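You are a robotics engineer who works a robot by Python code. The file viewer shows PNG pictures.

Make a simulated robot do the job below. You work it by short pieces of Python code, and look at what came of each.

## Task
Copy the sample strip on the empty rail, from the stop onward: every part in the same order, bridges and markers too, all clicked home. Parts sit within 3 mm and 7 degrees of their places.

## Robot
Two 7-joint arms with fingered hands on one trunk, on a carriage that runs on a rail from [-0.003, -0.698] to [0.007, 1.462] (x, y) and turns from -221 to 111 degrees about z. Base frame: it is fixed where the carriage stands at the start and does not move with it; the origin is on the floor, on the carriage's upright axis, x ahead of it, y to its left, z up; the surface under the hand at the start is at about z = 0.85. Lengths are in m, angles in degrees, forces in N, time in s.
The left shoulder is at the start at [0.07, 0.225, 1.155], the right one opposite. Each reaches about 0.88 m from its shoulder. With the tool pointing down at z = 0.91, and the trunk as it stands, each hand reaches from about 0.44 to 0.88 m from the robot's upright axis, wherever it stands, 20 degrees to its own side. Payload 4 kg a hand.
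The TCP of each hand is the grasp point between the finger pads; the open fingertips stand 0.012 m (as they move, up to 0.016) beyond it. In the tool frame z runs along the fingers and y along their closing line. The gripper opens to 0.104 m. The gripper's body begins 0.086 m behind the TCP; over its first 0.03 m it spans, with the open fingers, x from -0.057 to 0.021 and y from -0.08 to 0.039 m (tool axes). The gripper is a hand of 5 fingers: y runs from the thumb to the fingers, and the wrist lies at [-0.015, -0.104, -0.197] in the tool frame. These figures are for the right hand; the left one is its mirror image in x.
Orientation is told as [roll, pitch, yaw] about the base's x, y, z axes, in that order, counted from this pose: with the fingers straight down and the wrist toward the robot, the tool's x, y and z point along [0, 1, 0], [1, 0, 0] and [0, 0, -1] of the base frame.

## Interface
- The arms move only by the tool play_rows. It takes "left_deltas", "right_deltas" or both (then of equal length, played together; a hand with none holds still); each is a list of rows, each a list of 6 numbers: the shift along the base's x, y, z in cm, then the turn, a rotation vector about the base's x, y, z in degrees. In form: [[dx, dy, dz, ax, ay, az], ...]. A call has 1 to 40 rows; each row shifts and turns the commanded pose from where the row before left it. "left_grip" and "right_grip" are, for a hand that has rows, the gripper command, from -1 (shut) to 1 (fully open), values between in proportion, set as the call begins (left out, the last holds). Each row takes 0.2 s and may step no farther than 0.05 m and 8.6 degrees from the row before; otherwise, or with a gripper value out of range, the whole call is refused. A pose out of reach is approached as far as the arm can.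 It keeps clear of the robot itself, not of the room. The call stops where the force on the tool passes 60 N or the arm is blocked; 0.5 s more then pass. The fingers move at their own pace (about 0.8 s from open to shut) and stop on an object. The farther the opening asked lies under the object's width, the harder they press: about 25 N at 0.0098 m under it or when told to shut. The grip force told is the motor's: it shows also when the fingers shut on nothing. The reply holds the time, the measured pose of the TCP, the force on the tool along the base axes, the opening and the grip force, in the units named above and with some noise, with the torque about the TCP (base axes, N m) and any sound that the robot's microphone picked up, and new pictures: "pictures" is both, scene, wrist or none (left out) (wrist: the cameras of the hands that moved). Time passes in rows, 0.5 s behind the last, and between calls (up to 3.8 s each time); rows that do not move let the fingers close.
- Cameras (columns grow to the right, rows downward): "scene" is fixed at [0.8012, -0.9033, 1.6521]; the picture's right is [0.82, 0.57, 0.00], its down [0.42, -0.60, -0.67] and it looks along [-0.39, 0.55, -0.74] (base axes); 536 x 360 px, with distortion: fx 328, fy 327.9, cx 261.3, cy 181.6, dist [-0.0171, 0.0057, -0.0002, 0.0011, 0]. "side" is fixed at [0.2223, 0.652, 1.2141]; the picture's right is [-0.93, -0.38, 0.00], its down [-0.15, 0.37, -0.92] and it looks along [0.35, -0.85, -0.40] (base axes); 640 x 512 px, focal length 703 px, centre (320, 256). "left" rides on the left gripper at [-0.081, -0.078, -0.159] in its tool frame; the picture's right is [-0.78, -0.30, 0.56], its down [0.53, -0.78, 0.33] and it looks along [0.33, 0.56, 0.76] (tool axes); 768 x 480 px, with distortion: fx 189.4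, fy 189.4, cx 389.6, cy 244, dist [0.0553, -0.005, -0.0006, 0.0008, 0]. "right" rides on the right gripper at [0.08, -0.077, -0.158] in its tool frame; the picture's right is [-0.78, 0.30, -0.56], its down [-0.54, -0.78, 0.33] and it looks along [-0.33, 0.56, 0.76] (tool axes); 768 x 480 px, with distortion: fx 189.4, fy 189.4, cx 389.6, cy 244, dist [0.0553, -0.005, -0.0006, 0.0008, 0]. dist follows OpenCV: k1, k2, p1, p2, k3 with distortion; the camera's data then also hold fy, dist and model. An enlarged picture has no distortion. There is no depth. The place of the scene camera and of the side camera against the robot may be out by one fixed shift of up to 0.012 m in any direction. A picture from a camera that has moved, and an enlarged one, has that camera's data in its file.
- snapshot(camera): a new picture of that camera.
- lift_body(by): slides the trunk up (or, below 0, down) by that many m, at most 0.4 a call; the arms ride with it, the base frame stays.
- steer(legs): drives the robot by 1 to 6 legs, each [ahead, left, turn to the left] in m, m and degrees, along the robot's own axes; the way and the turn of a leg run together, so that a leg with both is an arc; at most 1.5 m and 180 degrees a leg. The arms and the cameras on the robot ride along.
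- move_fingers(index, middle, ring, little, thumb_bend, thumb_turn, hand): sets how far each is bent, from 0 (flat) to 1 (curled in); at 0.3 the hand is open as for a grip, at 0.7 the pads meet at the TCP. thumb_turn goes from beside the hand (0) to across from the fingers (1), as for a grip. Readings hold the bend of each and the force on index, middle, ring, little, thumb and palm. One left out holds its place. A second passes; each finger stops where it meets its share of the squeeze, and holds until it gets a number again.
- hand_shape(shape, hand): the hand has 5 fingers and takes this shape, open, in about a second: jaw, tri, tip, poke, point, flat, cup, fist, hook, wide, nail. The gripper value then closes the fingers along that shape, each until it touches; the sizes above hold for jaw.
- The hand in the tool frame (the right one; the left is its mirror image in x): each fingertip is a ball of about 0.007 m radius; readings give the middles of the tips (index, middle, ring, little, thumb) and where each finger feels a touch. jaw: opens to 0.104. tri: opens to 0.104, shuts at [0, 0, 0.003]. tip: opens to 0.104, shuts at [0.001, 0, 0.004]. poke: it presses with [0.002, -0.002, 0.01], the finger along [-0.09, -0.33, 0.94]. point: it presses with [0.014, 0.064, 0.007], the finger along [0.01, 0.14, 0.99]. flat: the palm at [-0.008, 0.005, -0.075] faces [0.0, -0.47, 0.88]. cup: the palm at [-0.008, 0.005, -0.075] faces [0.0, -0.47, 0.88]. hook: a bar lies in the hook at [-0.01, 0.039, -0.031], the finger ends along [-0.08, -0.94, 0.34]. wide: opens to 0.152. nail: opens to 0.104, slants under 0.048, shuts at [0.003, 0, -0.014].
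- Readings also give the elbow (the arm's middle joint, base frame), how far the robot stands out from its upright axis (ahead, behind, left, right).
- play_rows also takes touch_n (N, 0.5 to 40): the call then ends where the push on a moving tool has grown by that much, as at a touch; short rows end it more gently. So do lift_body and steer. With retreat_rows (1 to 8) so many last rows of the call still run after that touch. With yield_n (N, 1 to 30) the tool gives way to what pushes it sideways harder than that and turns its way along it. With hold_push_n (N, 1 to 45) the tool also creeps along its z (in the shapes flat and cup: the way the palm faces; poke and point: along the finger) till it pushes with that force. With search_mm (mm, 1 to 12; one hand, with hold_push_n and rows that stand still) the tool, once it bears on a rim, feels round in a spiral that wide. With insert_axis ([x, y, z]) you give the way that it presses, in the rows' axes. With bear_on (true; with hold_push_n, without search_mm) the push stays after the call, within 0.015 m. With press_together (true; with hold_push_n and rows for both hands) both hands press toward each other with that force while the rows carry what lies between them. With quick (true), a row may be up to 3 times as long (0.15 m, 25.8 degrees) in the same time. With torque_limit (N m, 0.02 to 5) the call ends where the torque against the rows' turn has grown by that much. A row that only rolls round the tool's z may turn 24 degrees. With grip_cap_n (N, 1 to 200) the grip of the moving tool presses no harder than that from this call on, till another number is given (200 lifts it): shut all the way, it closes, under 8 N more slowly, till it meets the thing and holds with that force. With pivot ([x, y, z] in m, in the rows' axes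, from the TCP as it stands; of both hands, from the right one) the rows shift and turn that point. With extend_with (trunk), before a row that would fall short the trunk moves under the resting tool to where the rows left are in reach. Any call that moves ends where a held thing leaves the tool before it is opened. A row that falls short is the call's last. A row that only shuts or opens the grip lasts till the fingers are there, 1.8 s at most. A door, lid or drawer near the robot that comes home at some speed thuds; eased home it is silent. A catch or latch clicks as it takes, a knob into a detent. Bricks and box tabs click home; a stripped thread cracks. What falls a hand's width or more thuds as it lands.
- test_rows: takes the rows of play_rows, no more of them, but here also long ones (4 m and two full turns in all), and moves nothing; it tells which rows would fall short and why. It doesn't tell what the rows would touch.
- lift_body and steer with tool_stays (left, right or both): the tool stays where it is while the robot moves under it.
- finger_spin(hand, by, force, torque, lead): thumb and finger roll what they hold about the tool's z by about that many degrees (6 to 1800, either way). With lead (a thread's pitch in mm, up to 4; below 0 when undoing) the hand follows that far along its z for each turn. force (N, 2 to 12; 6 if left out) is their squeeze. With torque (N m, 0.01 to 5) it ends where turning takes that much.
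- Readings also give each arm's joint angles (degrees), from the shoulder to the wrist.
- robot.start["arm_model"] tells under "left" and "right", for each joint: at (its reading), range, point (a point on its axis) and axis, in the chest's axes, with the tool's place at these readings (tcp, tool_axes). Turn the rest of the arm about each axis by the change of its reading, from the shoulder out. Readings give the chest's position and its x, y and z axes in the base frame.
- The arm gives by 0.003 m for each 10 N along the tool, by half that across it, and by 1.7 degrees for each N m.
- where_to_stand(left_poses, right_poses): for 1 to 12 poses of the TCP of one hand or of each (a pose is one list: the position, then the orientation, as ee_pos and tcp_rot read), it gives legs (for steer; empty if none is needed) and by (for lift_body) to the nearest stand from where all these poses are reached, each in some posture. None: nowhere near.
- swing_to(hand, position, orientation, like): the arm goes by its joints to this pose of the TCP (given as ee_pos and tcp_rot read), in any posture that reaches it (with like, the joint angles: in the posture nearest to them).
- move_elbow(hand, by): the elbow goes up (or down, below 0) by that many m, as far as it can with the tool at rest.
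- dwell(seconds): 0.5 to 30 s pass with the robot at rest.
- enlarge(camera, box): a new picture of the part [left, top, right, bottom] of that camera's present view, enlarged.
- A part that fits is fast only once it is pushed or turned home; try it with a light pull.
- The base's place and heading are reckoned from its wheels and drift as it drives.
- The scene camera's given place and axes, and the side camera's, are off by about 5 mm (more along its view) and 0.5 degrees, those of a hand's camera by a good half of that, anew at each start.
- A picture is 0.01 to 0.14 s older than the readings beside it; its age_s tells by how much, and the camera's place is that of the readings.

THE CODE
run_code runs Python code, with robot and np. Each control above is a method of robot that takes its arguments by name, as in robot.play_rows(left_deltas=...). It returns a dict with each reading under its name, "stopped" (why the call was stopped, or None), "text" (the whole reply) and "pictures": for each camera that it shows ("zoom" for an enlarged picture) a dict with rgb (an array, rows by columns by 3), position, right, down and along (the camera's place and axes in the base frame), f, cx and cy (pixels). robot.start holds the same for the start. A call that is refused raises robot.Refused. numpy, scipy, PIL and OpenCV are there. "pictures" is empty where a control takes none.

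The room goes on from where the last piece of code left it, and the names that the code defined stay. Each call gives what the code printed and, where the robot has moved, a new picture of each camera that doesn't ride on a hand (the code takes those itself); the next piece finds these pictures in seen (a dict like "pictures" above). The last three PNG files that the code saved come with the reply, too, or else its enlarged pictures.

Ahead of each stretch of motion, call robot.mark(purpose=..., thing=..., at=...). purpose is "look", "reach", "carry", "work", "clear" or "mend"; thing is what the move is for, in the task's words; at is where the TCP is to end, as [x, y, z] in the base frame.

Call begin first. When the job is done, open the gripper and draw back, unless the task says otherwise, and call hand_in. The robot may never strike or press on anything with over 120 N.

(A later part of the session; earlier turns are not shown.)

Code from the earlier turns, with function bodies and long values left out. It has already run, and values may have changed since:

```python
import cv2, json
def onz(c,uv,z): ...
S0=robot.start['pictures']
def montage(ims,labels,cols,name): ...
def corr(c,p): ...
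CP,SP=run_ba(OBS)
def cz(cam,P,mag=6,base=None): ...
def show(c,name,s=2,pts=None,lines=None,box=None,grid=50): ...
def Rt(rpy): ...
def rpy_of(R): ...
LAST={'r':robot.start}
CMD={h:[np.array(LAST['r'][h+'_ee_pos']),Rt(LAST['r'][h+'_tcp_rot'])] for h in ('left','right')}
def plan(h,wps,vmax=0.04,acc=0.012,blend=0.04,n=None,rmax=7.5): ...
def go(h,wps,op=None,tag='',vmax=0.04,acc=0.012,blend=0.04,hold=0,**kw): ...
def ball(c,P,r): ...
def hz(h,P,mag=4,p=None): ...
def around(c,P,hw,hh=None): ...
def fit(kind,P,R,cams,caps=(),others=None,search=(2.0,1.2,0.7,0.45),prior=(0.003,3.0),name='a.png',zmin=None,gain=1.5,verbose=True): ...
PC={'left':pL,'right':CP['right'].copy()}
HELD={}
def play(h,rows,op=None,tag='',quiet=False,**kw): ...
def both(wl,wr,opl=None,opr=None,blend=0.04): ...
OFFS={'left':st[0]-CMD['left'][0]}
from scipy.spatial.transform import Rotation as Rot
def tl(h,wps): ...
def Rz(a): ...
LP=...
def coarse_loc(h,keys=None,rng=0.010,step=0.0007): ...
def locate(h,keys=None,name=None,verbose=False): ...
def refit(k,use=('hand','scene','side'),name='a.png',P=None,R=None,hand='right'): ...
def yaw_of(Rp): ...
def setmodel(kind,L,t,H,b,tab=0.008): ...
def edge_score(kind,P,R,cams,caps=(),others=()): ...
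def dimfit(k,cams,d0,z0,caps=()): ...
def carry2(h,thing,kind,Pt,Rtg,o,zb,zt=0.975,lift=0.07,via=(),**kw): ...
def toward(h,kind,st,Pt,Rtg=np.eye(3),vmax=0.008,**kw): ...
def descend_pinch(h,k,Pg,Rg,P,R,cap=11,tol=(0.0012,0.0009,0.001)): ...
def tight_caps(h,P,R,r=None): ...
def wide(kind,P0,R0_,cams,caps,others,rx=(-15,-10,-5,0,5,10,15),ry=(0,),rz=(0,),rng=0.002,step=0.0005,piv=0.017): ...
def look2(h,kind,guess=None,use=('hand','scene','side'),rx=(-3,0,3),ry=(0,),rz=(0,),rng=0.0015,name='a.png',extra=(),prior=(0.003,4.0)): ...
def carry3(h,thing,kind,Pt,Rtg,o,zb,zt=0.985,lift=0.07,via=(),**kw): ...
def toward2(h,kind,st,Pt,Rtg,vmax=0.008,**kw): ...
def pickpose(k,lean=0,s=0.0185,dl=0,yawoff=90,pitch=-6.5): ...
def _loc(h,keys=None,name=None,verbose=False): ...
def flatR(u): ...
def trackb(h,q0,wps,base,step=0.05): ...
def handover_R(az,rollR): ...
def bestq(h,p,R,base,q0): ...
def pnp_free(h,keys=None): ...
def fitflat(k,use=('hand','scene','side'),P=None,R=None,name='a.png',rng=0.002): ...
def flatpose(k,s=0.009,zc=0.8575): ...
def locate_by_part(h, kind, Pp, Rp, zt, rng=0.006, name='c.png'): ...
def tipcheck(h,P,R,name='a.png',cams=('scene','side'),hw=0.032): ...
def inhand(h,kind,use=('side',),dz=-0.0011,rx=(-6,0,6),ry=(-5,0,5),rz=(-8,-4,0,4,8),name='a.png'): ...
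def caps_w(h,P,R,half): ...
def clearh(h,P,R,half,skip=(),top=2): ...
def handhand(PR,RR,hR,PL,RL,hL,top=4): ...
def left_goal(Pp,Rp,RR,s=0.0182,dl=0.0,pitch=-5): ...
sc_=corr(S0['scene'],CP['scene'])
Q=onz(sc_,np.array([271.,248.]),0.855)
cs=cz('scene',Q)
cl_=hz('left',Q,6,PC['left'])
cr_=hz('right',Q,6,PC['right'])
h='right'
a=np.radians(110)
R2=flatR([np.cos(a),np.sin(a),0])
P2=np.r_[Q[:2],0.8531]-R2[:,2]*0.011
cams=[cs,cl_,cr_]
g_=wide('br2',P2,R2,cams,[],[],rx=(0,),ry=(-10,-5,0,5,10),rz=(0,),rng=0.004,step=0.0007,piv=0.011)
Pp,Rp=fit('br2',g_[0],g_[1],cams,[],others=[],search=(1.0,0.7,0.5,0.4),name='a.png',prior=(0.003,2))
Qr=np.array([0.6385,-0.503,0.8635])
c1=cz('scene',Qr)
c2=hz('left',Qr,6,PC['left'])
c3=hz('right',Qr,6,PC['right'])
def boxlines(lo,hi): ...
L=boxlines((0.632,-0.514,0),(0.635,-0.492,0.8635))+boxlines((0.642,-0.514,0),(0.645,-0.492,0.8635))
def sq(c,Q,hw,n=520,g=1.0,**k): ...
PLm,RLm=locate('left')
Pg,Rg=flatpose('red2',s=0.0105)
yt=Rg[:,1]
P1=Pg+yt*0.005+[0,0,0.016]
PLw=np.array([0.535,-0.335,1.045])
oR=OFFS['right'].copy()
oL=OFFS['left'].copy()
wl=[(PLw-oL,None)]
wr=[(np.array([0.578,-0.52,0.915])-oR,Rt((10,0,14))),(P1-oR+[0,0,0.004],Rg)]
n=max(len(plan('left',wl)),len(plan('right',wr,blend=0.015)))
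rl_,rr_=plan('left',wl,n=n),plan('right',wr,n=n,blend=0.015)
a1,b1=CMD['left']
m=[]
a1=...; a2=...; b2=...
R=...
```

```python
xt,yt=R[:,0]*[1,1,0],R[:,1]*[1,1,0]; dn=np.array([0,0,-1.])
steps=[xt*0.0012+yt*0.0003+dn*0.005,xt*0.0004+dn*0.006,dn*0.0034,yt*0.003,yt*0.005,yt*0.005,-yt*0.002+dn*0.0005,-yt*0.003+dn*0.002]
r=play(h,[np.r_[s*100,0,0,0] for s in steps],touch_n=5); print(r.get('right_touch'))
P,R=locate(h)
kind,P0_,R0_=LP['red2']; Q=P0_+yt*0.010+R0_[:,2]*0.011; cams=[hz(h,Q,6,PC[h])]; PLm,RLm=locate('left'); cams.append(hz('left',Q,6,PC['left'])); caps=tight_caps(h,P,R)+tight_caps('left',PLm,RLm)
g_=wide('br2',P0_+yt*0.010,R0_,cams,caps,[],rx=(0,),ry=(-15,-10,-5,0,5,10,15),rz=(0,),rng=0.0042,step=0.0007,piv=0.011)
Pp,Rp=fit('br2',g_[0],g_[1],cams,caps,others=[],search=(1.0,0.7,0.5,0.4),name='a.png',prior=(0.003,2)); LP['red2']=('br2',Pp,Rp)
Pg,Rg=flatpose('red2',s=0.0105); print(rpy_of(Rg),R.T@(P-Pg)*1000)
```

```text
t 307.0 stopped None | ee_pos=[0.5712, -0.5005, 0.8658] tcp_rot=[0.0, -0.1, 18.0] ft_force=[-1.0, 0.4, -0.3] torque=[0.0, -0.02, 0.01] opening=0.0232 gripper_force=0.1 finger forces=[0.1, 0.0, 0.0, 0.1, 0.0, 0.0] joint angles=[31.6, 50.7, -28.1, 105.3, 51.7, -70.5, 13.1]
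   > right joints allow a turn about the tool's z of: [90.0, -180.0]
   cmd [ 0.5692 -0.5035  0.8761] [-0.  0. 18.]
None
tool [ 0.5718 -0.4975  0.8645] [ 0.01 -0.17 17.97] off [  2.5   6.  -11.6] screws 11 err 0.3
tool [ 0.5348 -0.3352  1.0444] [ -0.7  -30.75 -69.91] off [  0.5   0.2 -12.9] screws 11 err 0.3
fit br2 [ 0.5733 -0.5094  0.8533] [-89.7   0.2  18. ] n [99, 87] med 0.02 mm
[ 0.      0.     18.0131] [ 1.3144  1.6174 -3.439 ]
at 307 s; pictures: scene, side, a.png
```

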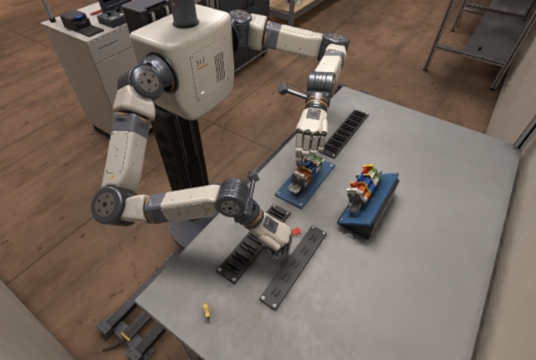

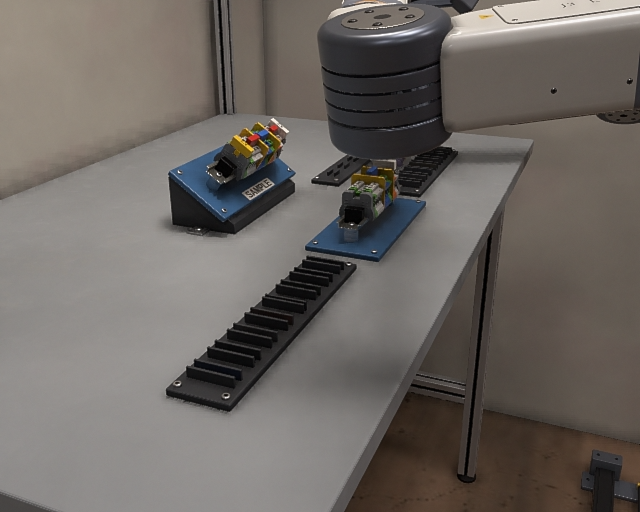

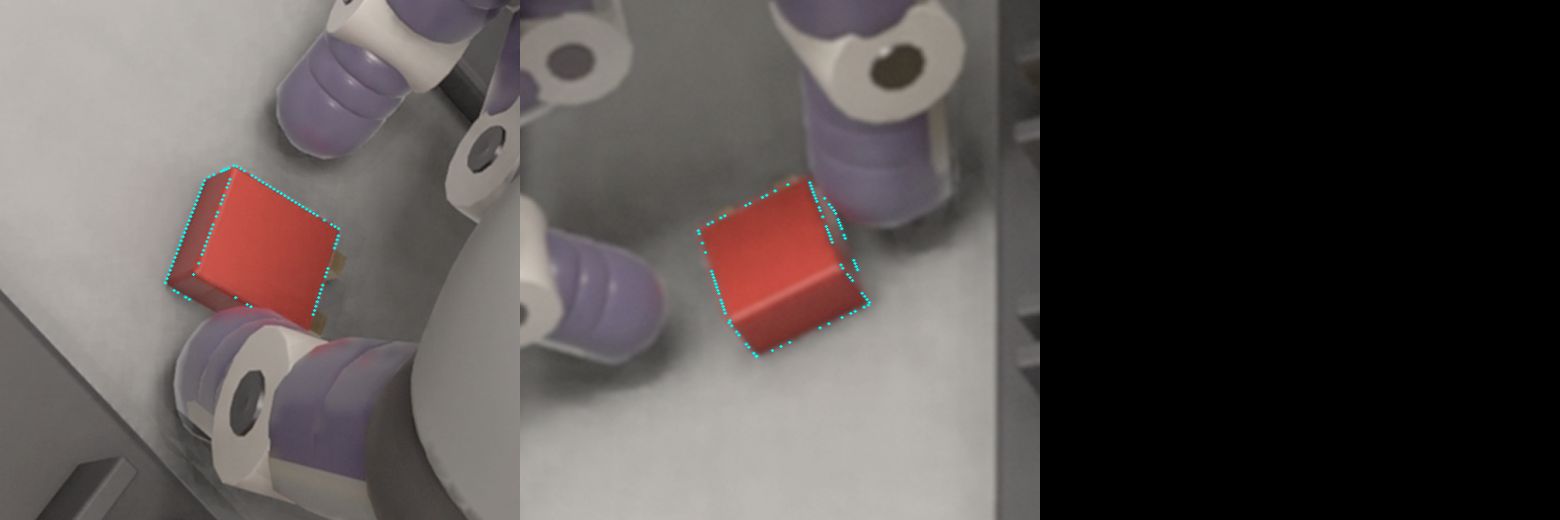

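```python
d=-xt*0.0013-yt*0.0013
r=play(h,[np.r_[d*100+[0,0,-0.12],0,0,0]]+[[0,0,-0.12,0,0,0]]*7,touch_n=3,quiet=True); print(r['stopped'],r.get('right_touch'))
P,R=locate(h); e=R.T@(P-Pg); print(e*1000)
if r['stopped'] and abs(e[1])<0.002 and abs(e[0])<0.002:
    r=play(h,np.zeros((2,6)),op=0,grip_cap_n=5,hold_push_n=3); print(r['right_fingertips'],r.get('right_touch'))
    st=None
    if r['right_opening']>0.012:
        P,R=locate(h); HELD[h]=(R.T@(LP['red2'][1]-P),R.T@LP['red2'][2]); HELD[h][0][1]=0.0003; print(HELD[h][0]*1000)
        RIB=np.array([0.6387,-0.5032,0.8633]); Rflat0=flatR([0,1,0]); a,b=HELD[h]; Rg=Rflat0@b.T
        Pt=RIB+[0,-0.0115,0.00375]-Rg@a; o=OFFS[h]-[0,0,0.0015]
        robot.mark(purpose='mend',thing='short red bridge',at=Pt.round(4).tolist())
        r=go(h,[(CMD[h][0]+[0,0,0.026],None),(Pt+[0,0,0.012]-o,Rg),(Pt+[0,0,0.004]-o,None)],vmax=0.03,acc=0.012,blend=0.012)
        print(r['right_fingertips'],r.get('right_touch'))
        if not r['stopped']: st=look2(h,'br2',use=('hand','other'),rx=(-5,0,5),ry=(-3,0,3),rz=(-4,0,4),rng=0.002)
```

```text
stopped in row 5 (right hand): the force on the tool changed by as much as was asked; the commanded pose now lies on the row's line, as far along as the tool got None
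tool [ 0.5713 -0.4988  0.8613] [ 0.01 -0.12 17.96] off [  2.9   6.3 -11.7] screws 11 err 0.5
[ 0.2212  0.7244 -0.1779]
t 310.2 stopped None | ee_pos=[0.5696, -0.5008, 0.8625] tcp_rot=[0.0, -0.1, 18.0] ft_force=[-0.1, -0.1, 2.0] torque=[0.03, 0.03, 0.01] opening=0.0128 gripper_force=4.9 finger forces=[5.5, 0.0, 0.0, 0.1, 6.1, 0.0] joint angles=[31.1, 50.8, -28.1, 105.1, 51.6, -70.0, 12.9]
   > right joints allow a turn about the tool's z of: [80.0, -180.0]
   cmd [ 0.5681 -0.5053  0.8728] [ 0.  -0.1 18. ]
[[0.0013, 0.0139, 0.0043], [-0.0092, -0.0043, -0.0535], [-0.0252, -0.0066, -0.0619], [-0.0356, -0.0081, -0.0687], [0.0, -0.0141, 0.003]] [[0.0003, 0.0073, 0.0045], None, None, None, [0.0011, -0.0098, 0.0062]]
tool [ 0.5708 -0.499   0.8611] [-0.   -0.14 17.96] off [  2.8   6.3 -11.7] screws 11 err 0.5
[-10.6801   0.3      7.7965]
t 311.9 stopped None | ee_pos=[0.6376, -0.506, 0.8801] tcp_rot=[-0.5, -0.2, -0.1] ft_force=[-0.5, 0.6, 0.4] torque=[-0.03, -0.01, -0.03] opening=0.0123 gripper_force=4.7 finger forces=[4.8, 0.0, 0.1, 0.0, 4.6, 0.1] joint angles=[41.8, 41.0, -31.6, 94.4, 37.5, -77.6, 26.9]
   > right joints allow a turn about the tool's z of: [70.0, -120.0]
   cmd [ 0.6356 -0.5103  0.892 ] [-0.3 -0.4 -0.1]
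[[0.0013, 0.0139, 0.0043], [-0.0091, -0.0027, -0.0571], [-0.0249, -0.0054, -0.0629], [-0.0359, -0.0063, -0.0685], [0.0, -0.0141, 0.003]] [[0.0004, 0.0078, 0.0036], None, None, None, [0.0004, -0.0076, 0.0042]]
tool [ 0.5347 -0.3354  1.0446] [ -0.69 -30.73 -69.92] off [  0.5   0.  -12.7] screws 13 err 0.3
tool [ 0.6388 -0.503   0.8789] [-0.42 -0.34 -0.06] off [  3.2   7.3 -13.2] screws 7 err 0.5
fit br2 [ 0.6392 -0.5135  0.8705] [-91.1  -2.4   1.7] n [67, 55] med 0.04 mm
in hand [-10.5   0.4   8.4]
at 312 s; pictures: scene, side, a.png
```

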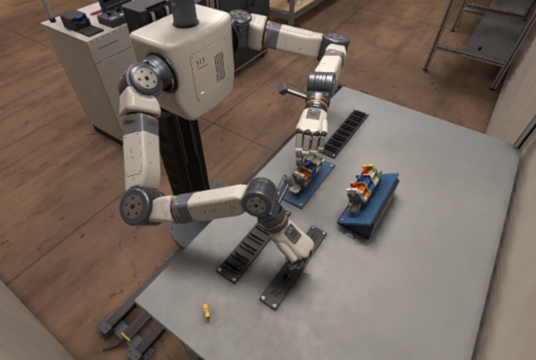

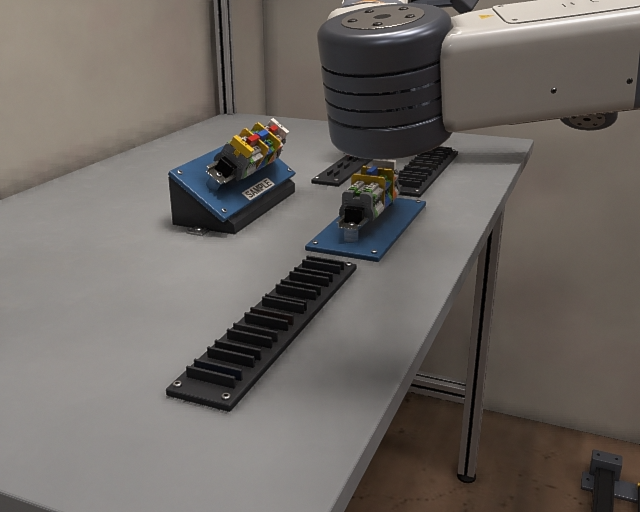

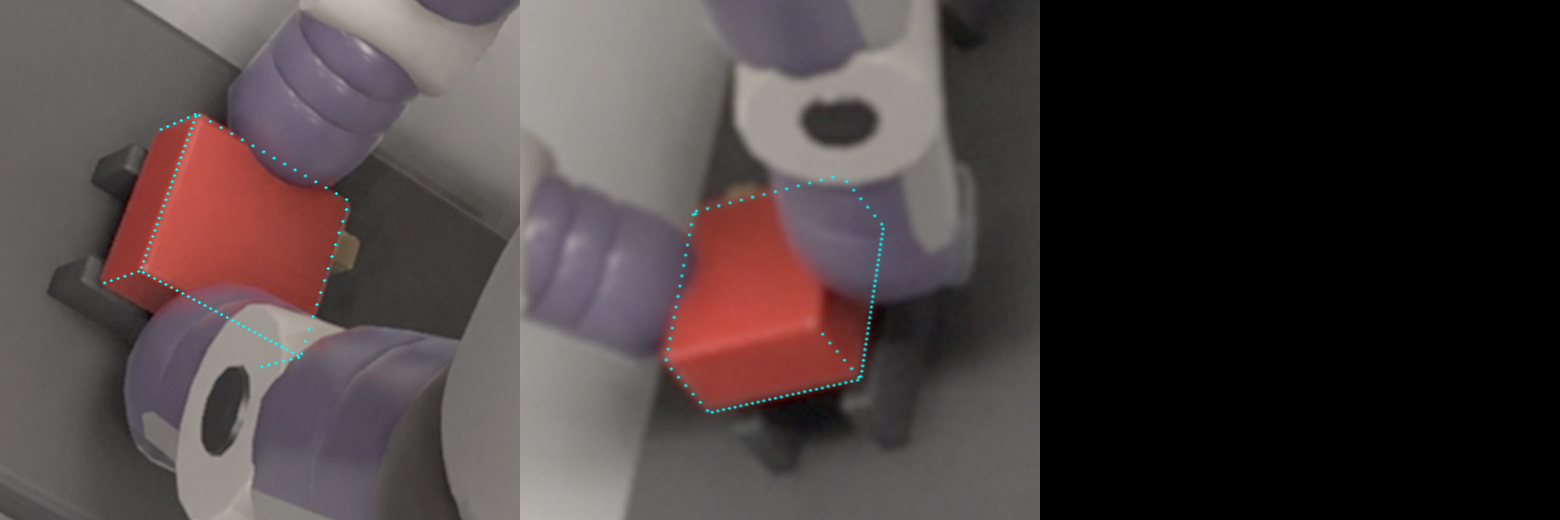

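```python
r=play(h,[[-0.05,0,-0.2,0,0,0]]+[[0,0,-0.12,0,0,0]]*5,touch_n=2.5); print(r.get('right_touch'))
if r['stopped'] and 'force' in r['stopped']:
    P,R=locate(h); Gt=np.array([0.6387,-0.5135+0.0088,0.8633+0.00375+0.0008]); Pg=Gt-R@np.array([0.0004,-0.0003,0.0035]); d=Pg-P; print(d*1000)
    r=play(h,[np.zeros(6),np.zeros(6),np.r_[d*60,0,0,0],np.r_[d*40,0,0,0]],op=0.023)
    st=look2(h,'br2',guess=(np.array([0.6388,-0.5135,0.8671]),flatR([0,1,0])),use=('hand','other'),rx=(0,),ry=(-4,0,4),rz=(0,),rng=0.002)
    P,R,Pp,Rp=st; t=np.array(r['right_fingertips']); print('tips in part',((t[[0,4]]@R.T+P-Pp)@Rp*1000).round(1))
```

```text
t 313.5 stopped stopped in row 5 (right hand): the force on the tool changed by as much as was asked; the commanded pose now lies on the row's line, as far along as the tool got | ee_pos=[0.6374, -0.5055, 0.8772] tcp_rot=[-0.5, -0.3, -0.1] ft_force=[0.8, -0.3, 0.2] torque=[-0.01, 0.0, -0.01] opening=0.0123 gripper_force=4.8 finger forces=[5.2, 0.0, 0.0, 0.0, 5.0, 0.0] joint angles=[41.4, 41.0, -31.6, 94.4, 37.3, -77.2, 26.9]
   > right joints allow a turn about the tool's z of: [70.0, -120.0]
   > stopped in row 5 (right hand): the force on the tool changed by as much as was asked; the commanded pose now lies on the row's line, as far along as the tool got
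   cmd [ 0.6351 -0.5103  0.8891] [-0.3 -0.4 -0.1]
[[0.0009, 0.0078, 0.0042], None, None, None, [0.0, -0.0087, 0.0035]]
tool [ 0.6381 -0.503   0.8761] [-0.45 -0.34  0.01] off [  3.    7.3 -13.1] screws 7 err 0.4
[ 0.8856 -2.0895 -4.706 ]
t 315.4 stopped None | ee_pos=[0.6378, -0.508, 0.8723] tcp_rot=[-0.5, -0.2, 0.0] ft_force=[0.4, -0.8, 0.7] torque=[-0.04, 0.01, -0.02] opening=0.0234 gripper_force=0.0 finger forces=[0.0, 0.1, 0.0, 0.1, 0.1, 0.0] joint angles=[41.0, 41.0, -31.7, 93.8, 37.2, -76.4, 26.6]
   > right joints allow a turn about the tool's z of: [150.0, -120.0]
   cmd [ 0.636  -0.5124  0.8844] [-0.3 -0.4 -0.1]
tool [ 0.5347 -0.3353  1.0445] [ -0.69 -30.73 -69.91] off [  0.5   0.2 -12.8] screws 13 err 0.3
tool [ 0.6393 -0.5048  0.8708] [-0.46 -0.36 -0.  ] off [  3.3   7.6 -13.6] screws 5 err 0.2
fit br2 [ 0.6384 -0.5134  0.8686] [-92.   -0.6   1.8] n [94, 78] med 0.07 mm
in hand [-8.7 -1.   2.3]
tips in part [[ 20.5   2.1   8.6]
 [-18.1   0.8   8.9]]
at 315 s; pictures: scene, side, a.png
```

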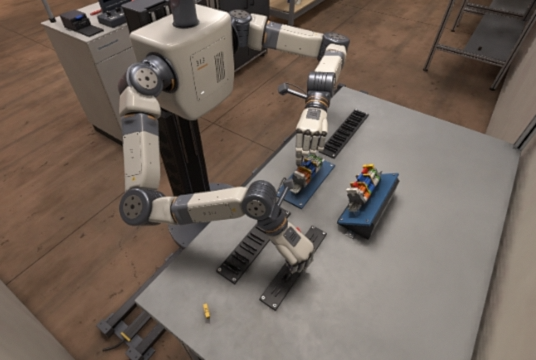

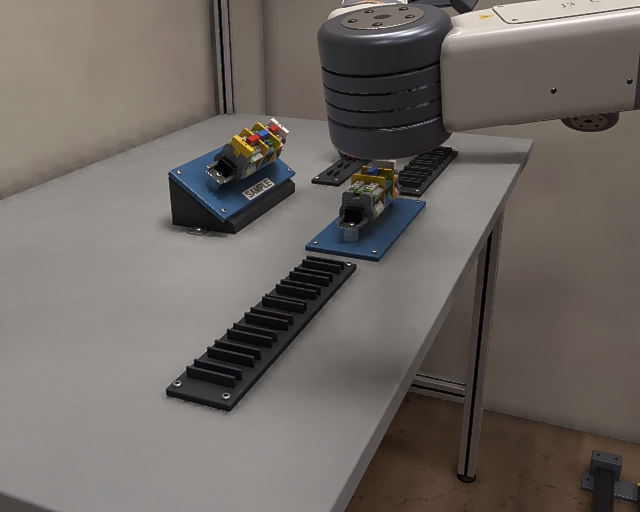

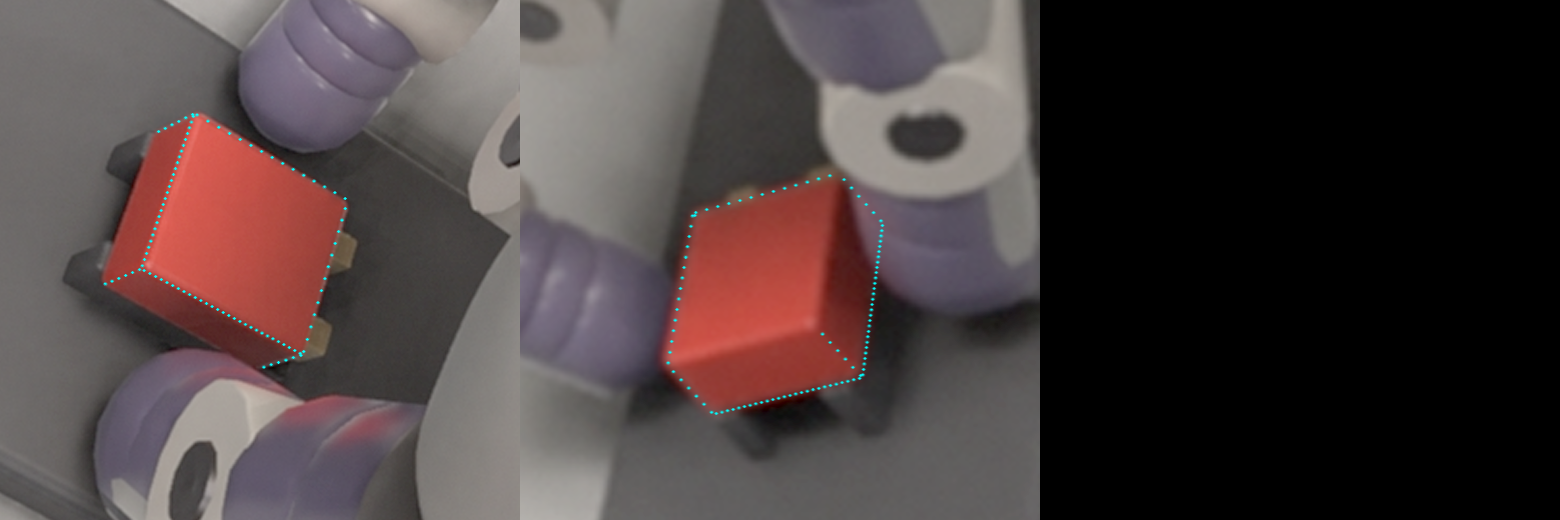

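```python
r=play(h,[[-0.06,0,0.12,0,0,0]],quiet=True)
r=play(h,np.zeros((1,6)),op=0,grip_cap_n=9); print(r['right_fingertips'],r.get('right_touch'))
st=look2(h,'br2',guess=(Pp,Rp),use=('hand','other'),rx=(-3,0,3),ry=(-4,0,4),rz=(-4,0,4),rng=0.0015)
P,R,Pp,Rp=st; t=np.array(r['right_fingertips']); print('tips in part',((t[[0,4]]@R.T+P-Pp)@Rp*1000).round(1))
```

```text
t 317.2 stopped None | ee_pos=[0.6379, -0.5083, 0.8737] tcp_rot=[-0.5, -0.3, -0.1] ft_force=[-0.5, -0.5, 0.4] torque=[0.02, -0.03, -0.01] opening=0.0124 gripper_force=9.2 finger forces=[8.0, 0.0, 0.0, 0.1, 8.0, 0.0] joint angles=[40.9, 41.2, -31.6, 94.0, 37.3, -76.5, 26.7]
   > right joints allow a turn about the tool's z of: [150.0, -120.0]
   cmd [ 0.6354 -0.5124  0.8856] [-0.3 -0.4 -0.1]
[[0.001, 0.0133, 0.0042], [-0.0083, -0.0031, -0.0513], [-0.0247, -0.0068, -0.0603], [-0.0361, -0.0078, -0.0659], [0.0002, -0.0131, 0.0028]] [[0.0013, 0.0081, 0.0038], None, None, None, [-0.0001, -0.0075, 0.0033]]
tool [ 0.5347 -0.3352  1.0444] [ -0.69 -30.73 -69.91] off [  0.5   0.2 -12.9] screws 13 err 0.3
tool [ 0.6385 -0.5053  0.8719] [-0.47 -0.35  0.01] off [  3.1   7.1 -13.7] screws 5 err 0.2
fit br2 [ 0.6391 -0.5133  0.8693] [-93.2   0.4   3.6] n [54, 69] med 0.04 mm
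in hand [-8.   0.5  2.7]
tips in part [[ 13.3   1.    8.2]
 [-13.1  -0.1   9. ]]
at 317 s; pictures: scene, side, a.png
```

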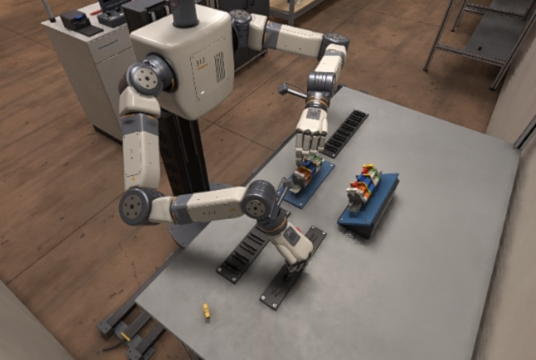

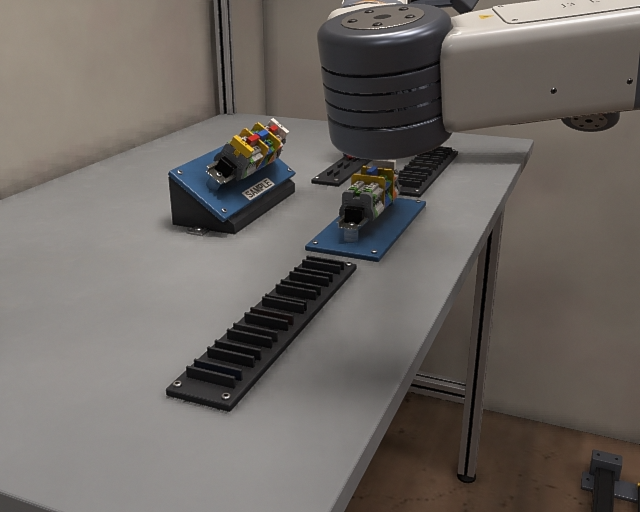

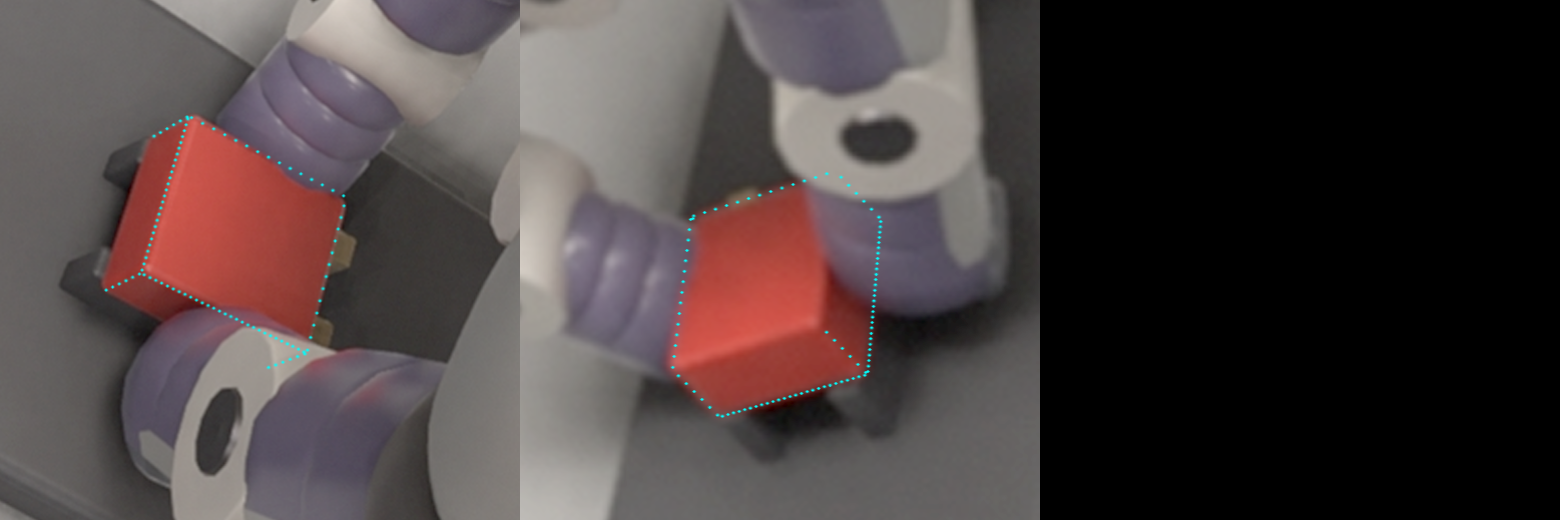

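```python
def meet(kind,hR,thing,back=0.042,HP=np.array([0.575,-0.475,0.928]),RR=Rz(20)@Rt((66,0,0)),wl0=(),opl=None):
    a_,b_=HELD['right']; PL,RL=left_goal(HP+RR@a_,RR@b_,RR); print('left goal',PL,rpy_of(RL).round(1),handhand(HP,RR,hR,PL,RL,0.009,top=2),handhand(HP,RR,hR,PL,RL,0.0175,top=2))
    oR=OFFS['right'].copy(); oL=OFFS['left'].copy()
    wr=[(CMD['right'][0]+[-0.003,-0.002,0.04],Rot.from_euler('x',10,degrees=True).as_matrix()@CMD['right'][1]),(HP+[0.005,-0.025,0.002]-oR,Rz(15)@Rt((54,0,0))),(HP-oR,RR)]
    wl=list(wl0)+[(PL-RL[:,2]*(back+0.035)-oL,RL),(PL-RL[:,2]*back-oL,None)]
    n=max(len(plan('left',wl,blend=0.02)),len(plan('right',wr,blend=0.02))); rl_,rr_=plan('left',wl,n=n,blend=0.02),plan('right',wr,n=n,blend=0.02)
    a1,b1=CMD['left']; a2,b2=CMD['right']; m=[]
    for x,y in zip(rl_,rr_):
        a1=a1+x[:3]/100; a2=a2+y[:3]/100; b1=Rot.from_rotvec(x[3:],degrees=True).as_matrix()@b1; b2=Rot.from_rotvec(y[3:],degrees=True).as_matrix()@b2
        m.append((handhand(a2+oR,b2,hR,a1+oL,b1,0.018,top=1)[0],clearh('right',a2+oR,b2,hR,top=1)[0],clearh('left',a1+oL,b1,0.018,top=1)[0]))
    print(n,[(x[0][0],x[1][0],x[2][0]) for x in m],min(x[0] for x in m))
    if min(x[0][0] for x in m)<22 or min(x[2][0] for x in m)<20: print('too close'); return None
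    robot.mark(purpose='carry',thing=thing,at=HP.tolist())
    r=both(wl,wr,opl=opl,blend=0.02)
    if r is None: return None
    print(r['right_fingertips'],r.get('right_touch'))
    return look2('right',kind,use=('hand','other'),rx=(-4,0,4),ry=(-4,0,4),rz=(-4,0,4),rng=0.002)
st=meet('br2',0.0132,'short red bridge')
```

```text
left goal [ 0.5711 -0.4669  0.939 ] [  3.5 -31.7 -69.8] [(4.2, 'ttip', 'ttip'), (4.4, 'itip', 'ttip')] [(9.2, 't3', 'itip'), (9.3, 'itip', 'ttip')]
13 [(35.8, 4.4, 103.1), (38.5, 16.8, 103.5), (49.8, 34.4, 104.7), (64.5, 39.4, 105.2), (80.2, 43.2, 107.4), (95.2, 46.9, 111.2), (109.0, 52.0, 115.4), (98.5, 57.7, 119.6), (84.2, 55.3, 115.5), (67.5, 50.8, 105.7), (52.5, 45.7, 97.1), (44.4, 42.1, 91.8), (41.4, 40.8, 89.9)] (35.8, 'cam', 'i3')
t 320.2 stopped None | ee_pos=[0.5586, -0.4488, 0.9777] tcp_rot=[3.5, -31.8, -69.8] ft_force=[0.2, 0.6, 0.3] torque=[0.02, -0.03, 0.0] opening=0.0214 gripper_force=0.0 finger forces=[0.1, 0.1, 0.0, 0.1, 0.0, 0.0] joint angles=[73.8, 6.8, -81.2, 84.2, 55.5, -27.4, 15.7]
   > left joints allow a turn about the tool's z of: [0.0, -80.0]
   > right joints allow a turn about the tool's z of: [130.0, -60.0]
R [0.5739, -0.4791, 0.9297] [31.6, 36.3, -4.3, 71.1, 102.6, -84.2, 1.7]
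[[0.001, 0.0133, 0.0042], [-0.0077, -0.0026, -0.0594], [-0.025, -0.0036, -0.0642], [-0.0374, -0.0049, -0.0709], [0.0002, -0.0131, 0.0028]] [[0.0013, 0.0077, 0.0039], None, None, None, [0.001, -0.0089, 0.003]]
tool [ 0.5614 -0.4478  0.9752] [  3.62 -31.76 -69.86] off [  0.8  -0.5 -12.4] screws 9 err 0.3
FEW SCREWS ['R0', 'S1', 'T1']
coarse shift [-0.2 -0.2 -5.1] score 7.4 of 11
tool [ 0.5748 -0.4754  0.928 ] [65.81  0.27 20.46] off [  2.9   6.7 -13.7] screws 9 err 0.4
fit br2 [ 0.5749 -0.4752  0.9195] [-23.1  -1.1  23.6] n [66, 50] med 0.03 mm
in hand [-7.7  0.2  3.6]
at 320 s; pictures: scene, side, a.png
```

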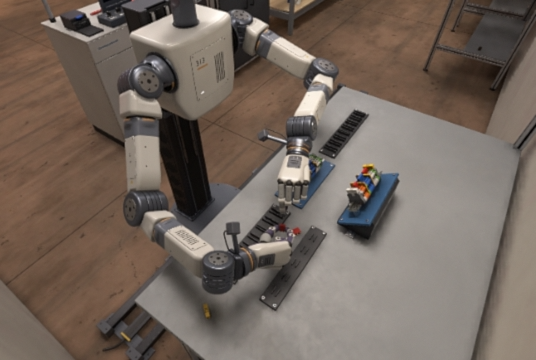

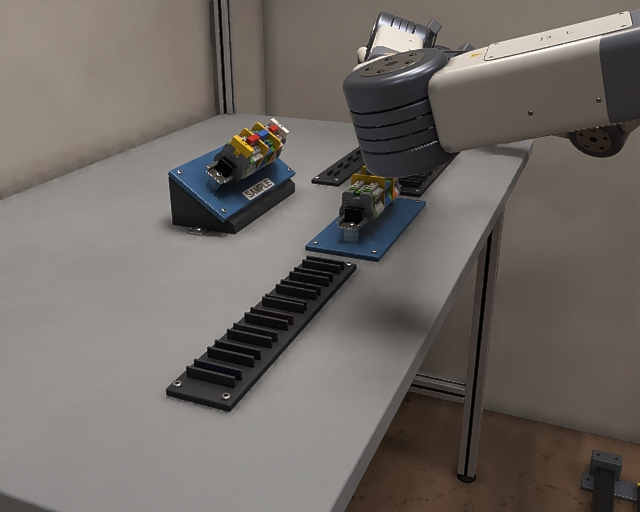

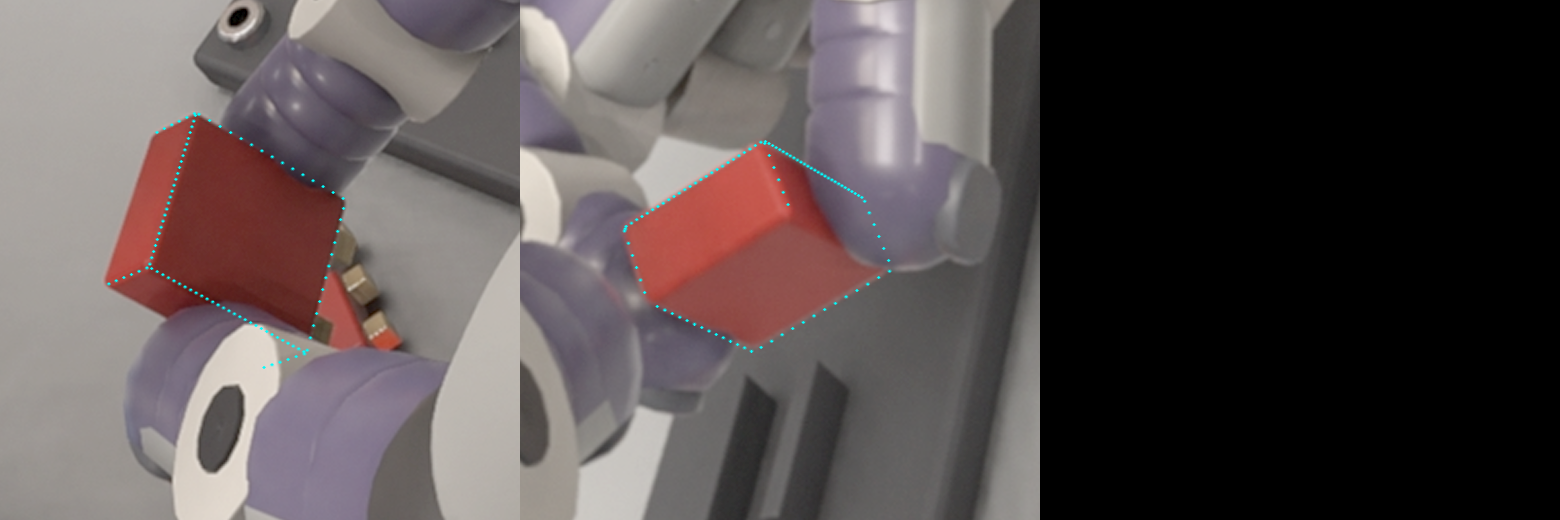

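```python
def left_step(st,back,dl,op=None,vmax=0.015):
    P,R,Pp,Rp=st; PL,RL=left_goal(Pp,Rp,R,dl=dl); PLm,RLm=locate('left')
    g=CMD['left'][0]+(PL-RL[:,2]*back)-PLm; Rg=RL@RLm.T@CMD['left'][1]; d=g-CMD['left'][0]; ax=RL[:,2]*(d@RL[:,2])
    r=go('left',[(CMD['left'][0]+(d-ax)+ax*0.45,Rg),(g,None)],op=op,vmax=vmax,acc=0.005,blend=0.008,quiet=True); print(r['stopped'],r['left_ft_force'],r['right_ft_force'],r['left_opening'])
    return r
def check_ho(kind,dl,name='b.png'):
    st=look2('right',kind,use=('hand','other'),rx=(-2,0,2),rng=0.001); P,R,Pp,Rp=st
    PLm,RLm=locate('left'); PL,RL=left_goal(Pp,Rp,R,dl=dl); t=np.array(LAST['r']['left_fingertips'])[[0,4]]@RLm.T+PLm
    print('left err (tool axes)',(RL.T@(PLm-PL)*1000).round(1),'rot',np.degrees(Rot.from_matrix(RL.T@RLm).as_rotvec()).round(1),'tips in part',((t-Pp)@Rp*1000).round(1).tolist())
    Q=Pp+Rp@[0,0,0.02]; out=[]
    for u in ('right','left','scene'):
        c=cz(u,Q) if u=='scene' else hz(u,Q,6,PC[u]); out.append(sq(c,Q,0.032,g=1.4,lines=[ball(c,t[0],0.0067),ball(c,t[1],0.0078)]))
    montage(out,['']*3,3,name); return st
robot.mark(purpose='reach',thing='short red bridge',at=left_goal(st[2],st[3],st[1])[0].round(4).tolist())
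r=left_step(st,0.014,-0.001)
st=check_ho('br2',-0.001)
```

```text
tool [ 0.5614 -0.4478  0.9752] [  3.62 -31.77 -69.86] off [  0.8  -0.5 -12.4] screws 9 err 0.3
None [-0.1, 0.4, -0.5] [-0.7, 0.1, 0.1] 0.0214
tool [ 0.567  -0.4601  0.952 ] [  1.41 -28.06 -67.11] off [  0.5   1.4 -12.3] screws 7 err 0.3
tool [ 0.5749 -0.4754  0.928 ] [65.74  0.32 20.48] off [  3.    6.7 -13.7] screws 9 err 0.4
fit br2 [ 0.5754 -0.4752  0.9196] [-24.2  -2.7  22.4] n [63, 55] med 0.04 mm
in hand [-7.7  0.6  3.4]
tool [ 0.567  -0.4602  0.9521] [  1.39 -28.04 -67.09] off [  0.5   1.3 -12.3] screws 7 err 0.4
left err (tool axes) [  0.5  -1.  -15. ] rot [ 1.2 -0.7 -1.7] tips in part [[-1.0, -14.8, 33.5], [-1.1, 20.6, 32.7]]
at 322 s; pictures: scene, side, a.png, b.png
```

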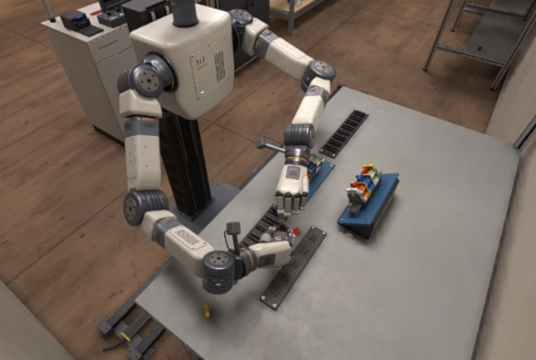

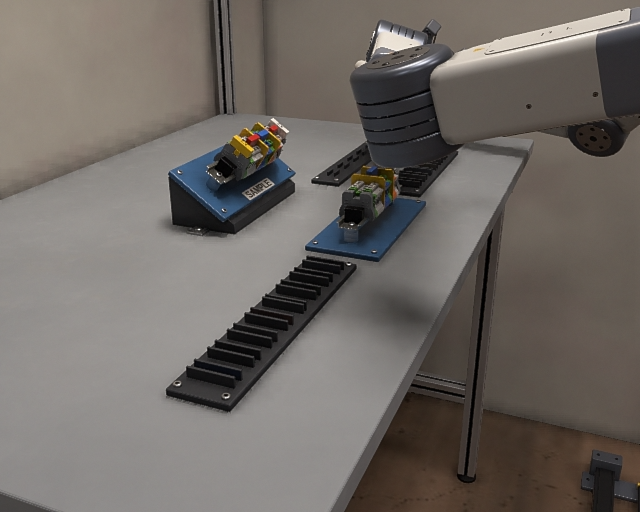

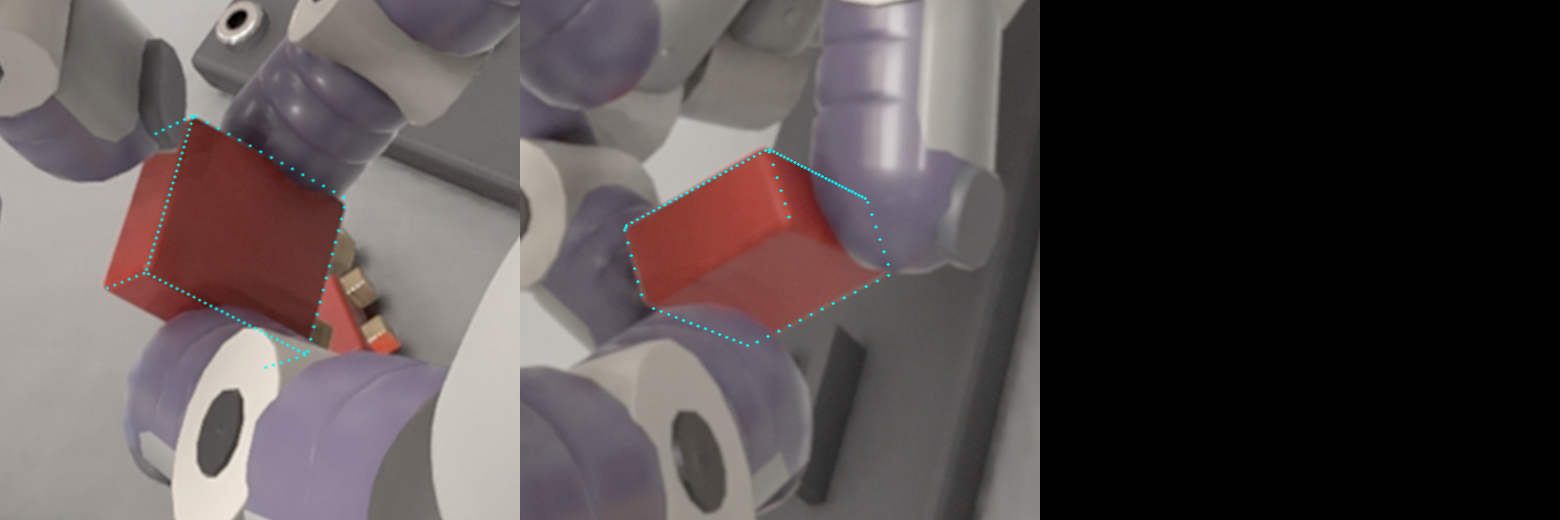

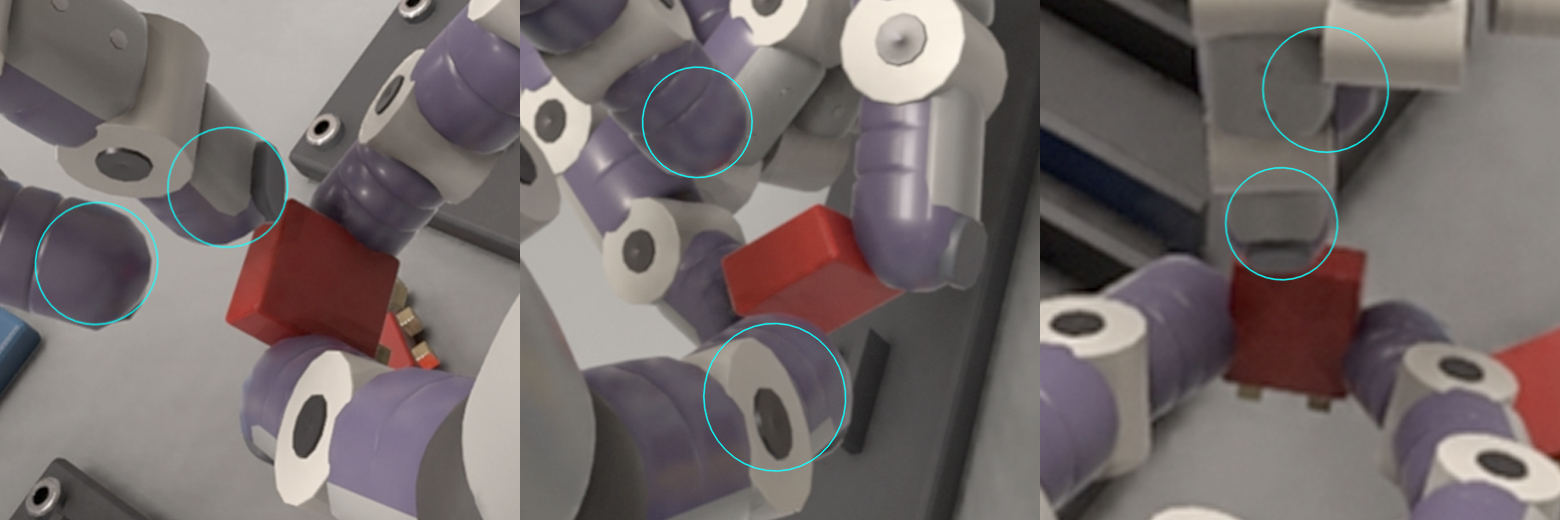

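```python
st=look2('right','br2',use=('hand','other','scene'),rx=(-2,0,2),rng=0.001)
r=left_step(st,0.0,-0.001,vmax=0.008)
def check_ho(kind,dl,name='b.png'):
    st=look2('right',kind,use=('hand','other','scene'),rx=(-2,0,2),rng=0.001); P,R,Pp,Rp=st
    PLm,RLm=locate('left'); PL,RL=left_goal(Pp,Rp,R,dl=dl); t=np.array(LAST['r']['left_fingertips'])[[0,4]]@RLm.T+PLm
    print('left err (tool axes)',(RL.T@(PLm-PL)*1000).round(1),'rot',np.degrees(Rot.from_matrix(RL.T@RLm).as_rotvec()).round(1),'tips in part',((t-Pp)@Rp*1000).round(1).tolist())
    Q=Pp+Rp@[0,0,0.02]; out=[]
    for u in ('right','left','scene'):
        c=cz(u,Q) if u=='scene' else hz(u,Q,6,PC[u]); out.append(sq(c,Q,0.028,g=1.4,lines=[ball(c,t[0],0.0067),ball(c,t[1],0.0078)]))
    montage(out,['']*3,3,name); return st
st=check_ho('br2',-0.001)
```

```text
tool [ 0.567  -0.4602  0.9521] [  1.39 -28.04 -67.09] off [  0.5   1.3 -12.3] screws 7 err 0.3
tool [ 0.5749 -0.4754  0.928 ] [65.76  0.33 20.49] off [  3.    6.7 -13.8] screws 9 err 0.4
fit br2 [ 0.5754 -0.4753  0.9196] [-24.3  -3.   21.9] n [65, 54, 58] med 0.06 mm
in hand [-7.7  0.6  3.4]
tool [ 0.567  -0.4602  0.9521] [  1.38 -28.03 -67.08] off [  0.5   1.3 -12.2] screws 7 err 0.3
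None [0.7, 0.3, 1.2] [-0.3, 0.6, 0.3] 0.0214
tool [ 0.5714 -0.468   0.9398] [  3.25 -29.41 -69.69] off [  1.7   1.  -11.8] screws 7 err 0.2
tool [ 0.5749 -0.4754  0.9279] [65.76  0.3  20.45] off [  3.    6.7 -13.8] screws 8 err 0.4
fit br2 [ 0.5755 -0.4757  0.9199] [-25.8  -2.8  21.7] n [50, 57, 28] med 0.04 mm
in hand [-7.5  0.5  2.9]
tool [ 0.5714 -0.468   0.9398] [  3.24 -29.42 -69.69] off [  1.8   1.  -11.9] screws 7 err 0.4
left err (tool axes) [1.1 0.9 0.2] rot [ 1.4  0.1 -0.2] tips in part [[-0.8, -17.9, 18.5], [0.0, 17.5, 17.7]]
at 323 s; pictures: scene, side, a.png, b.png
```

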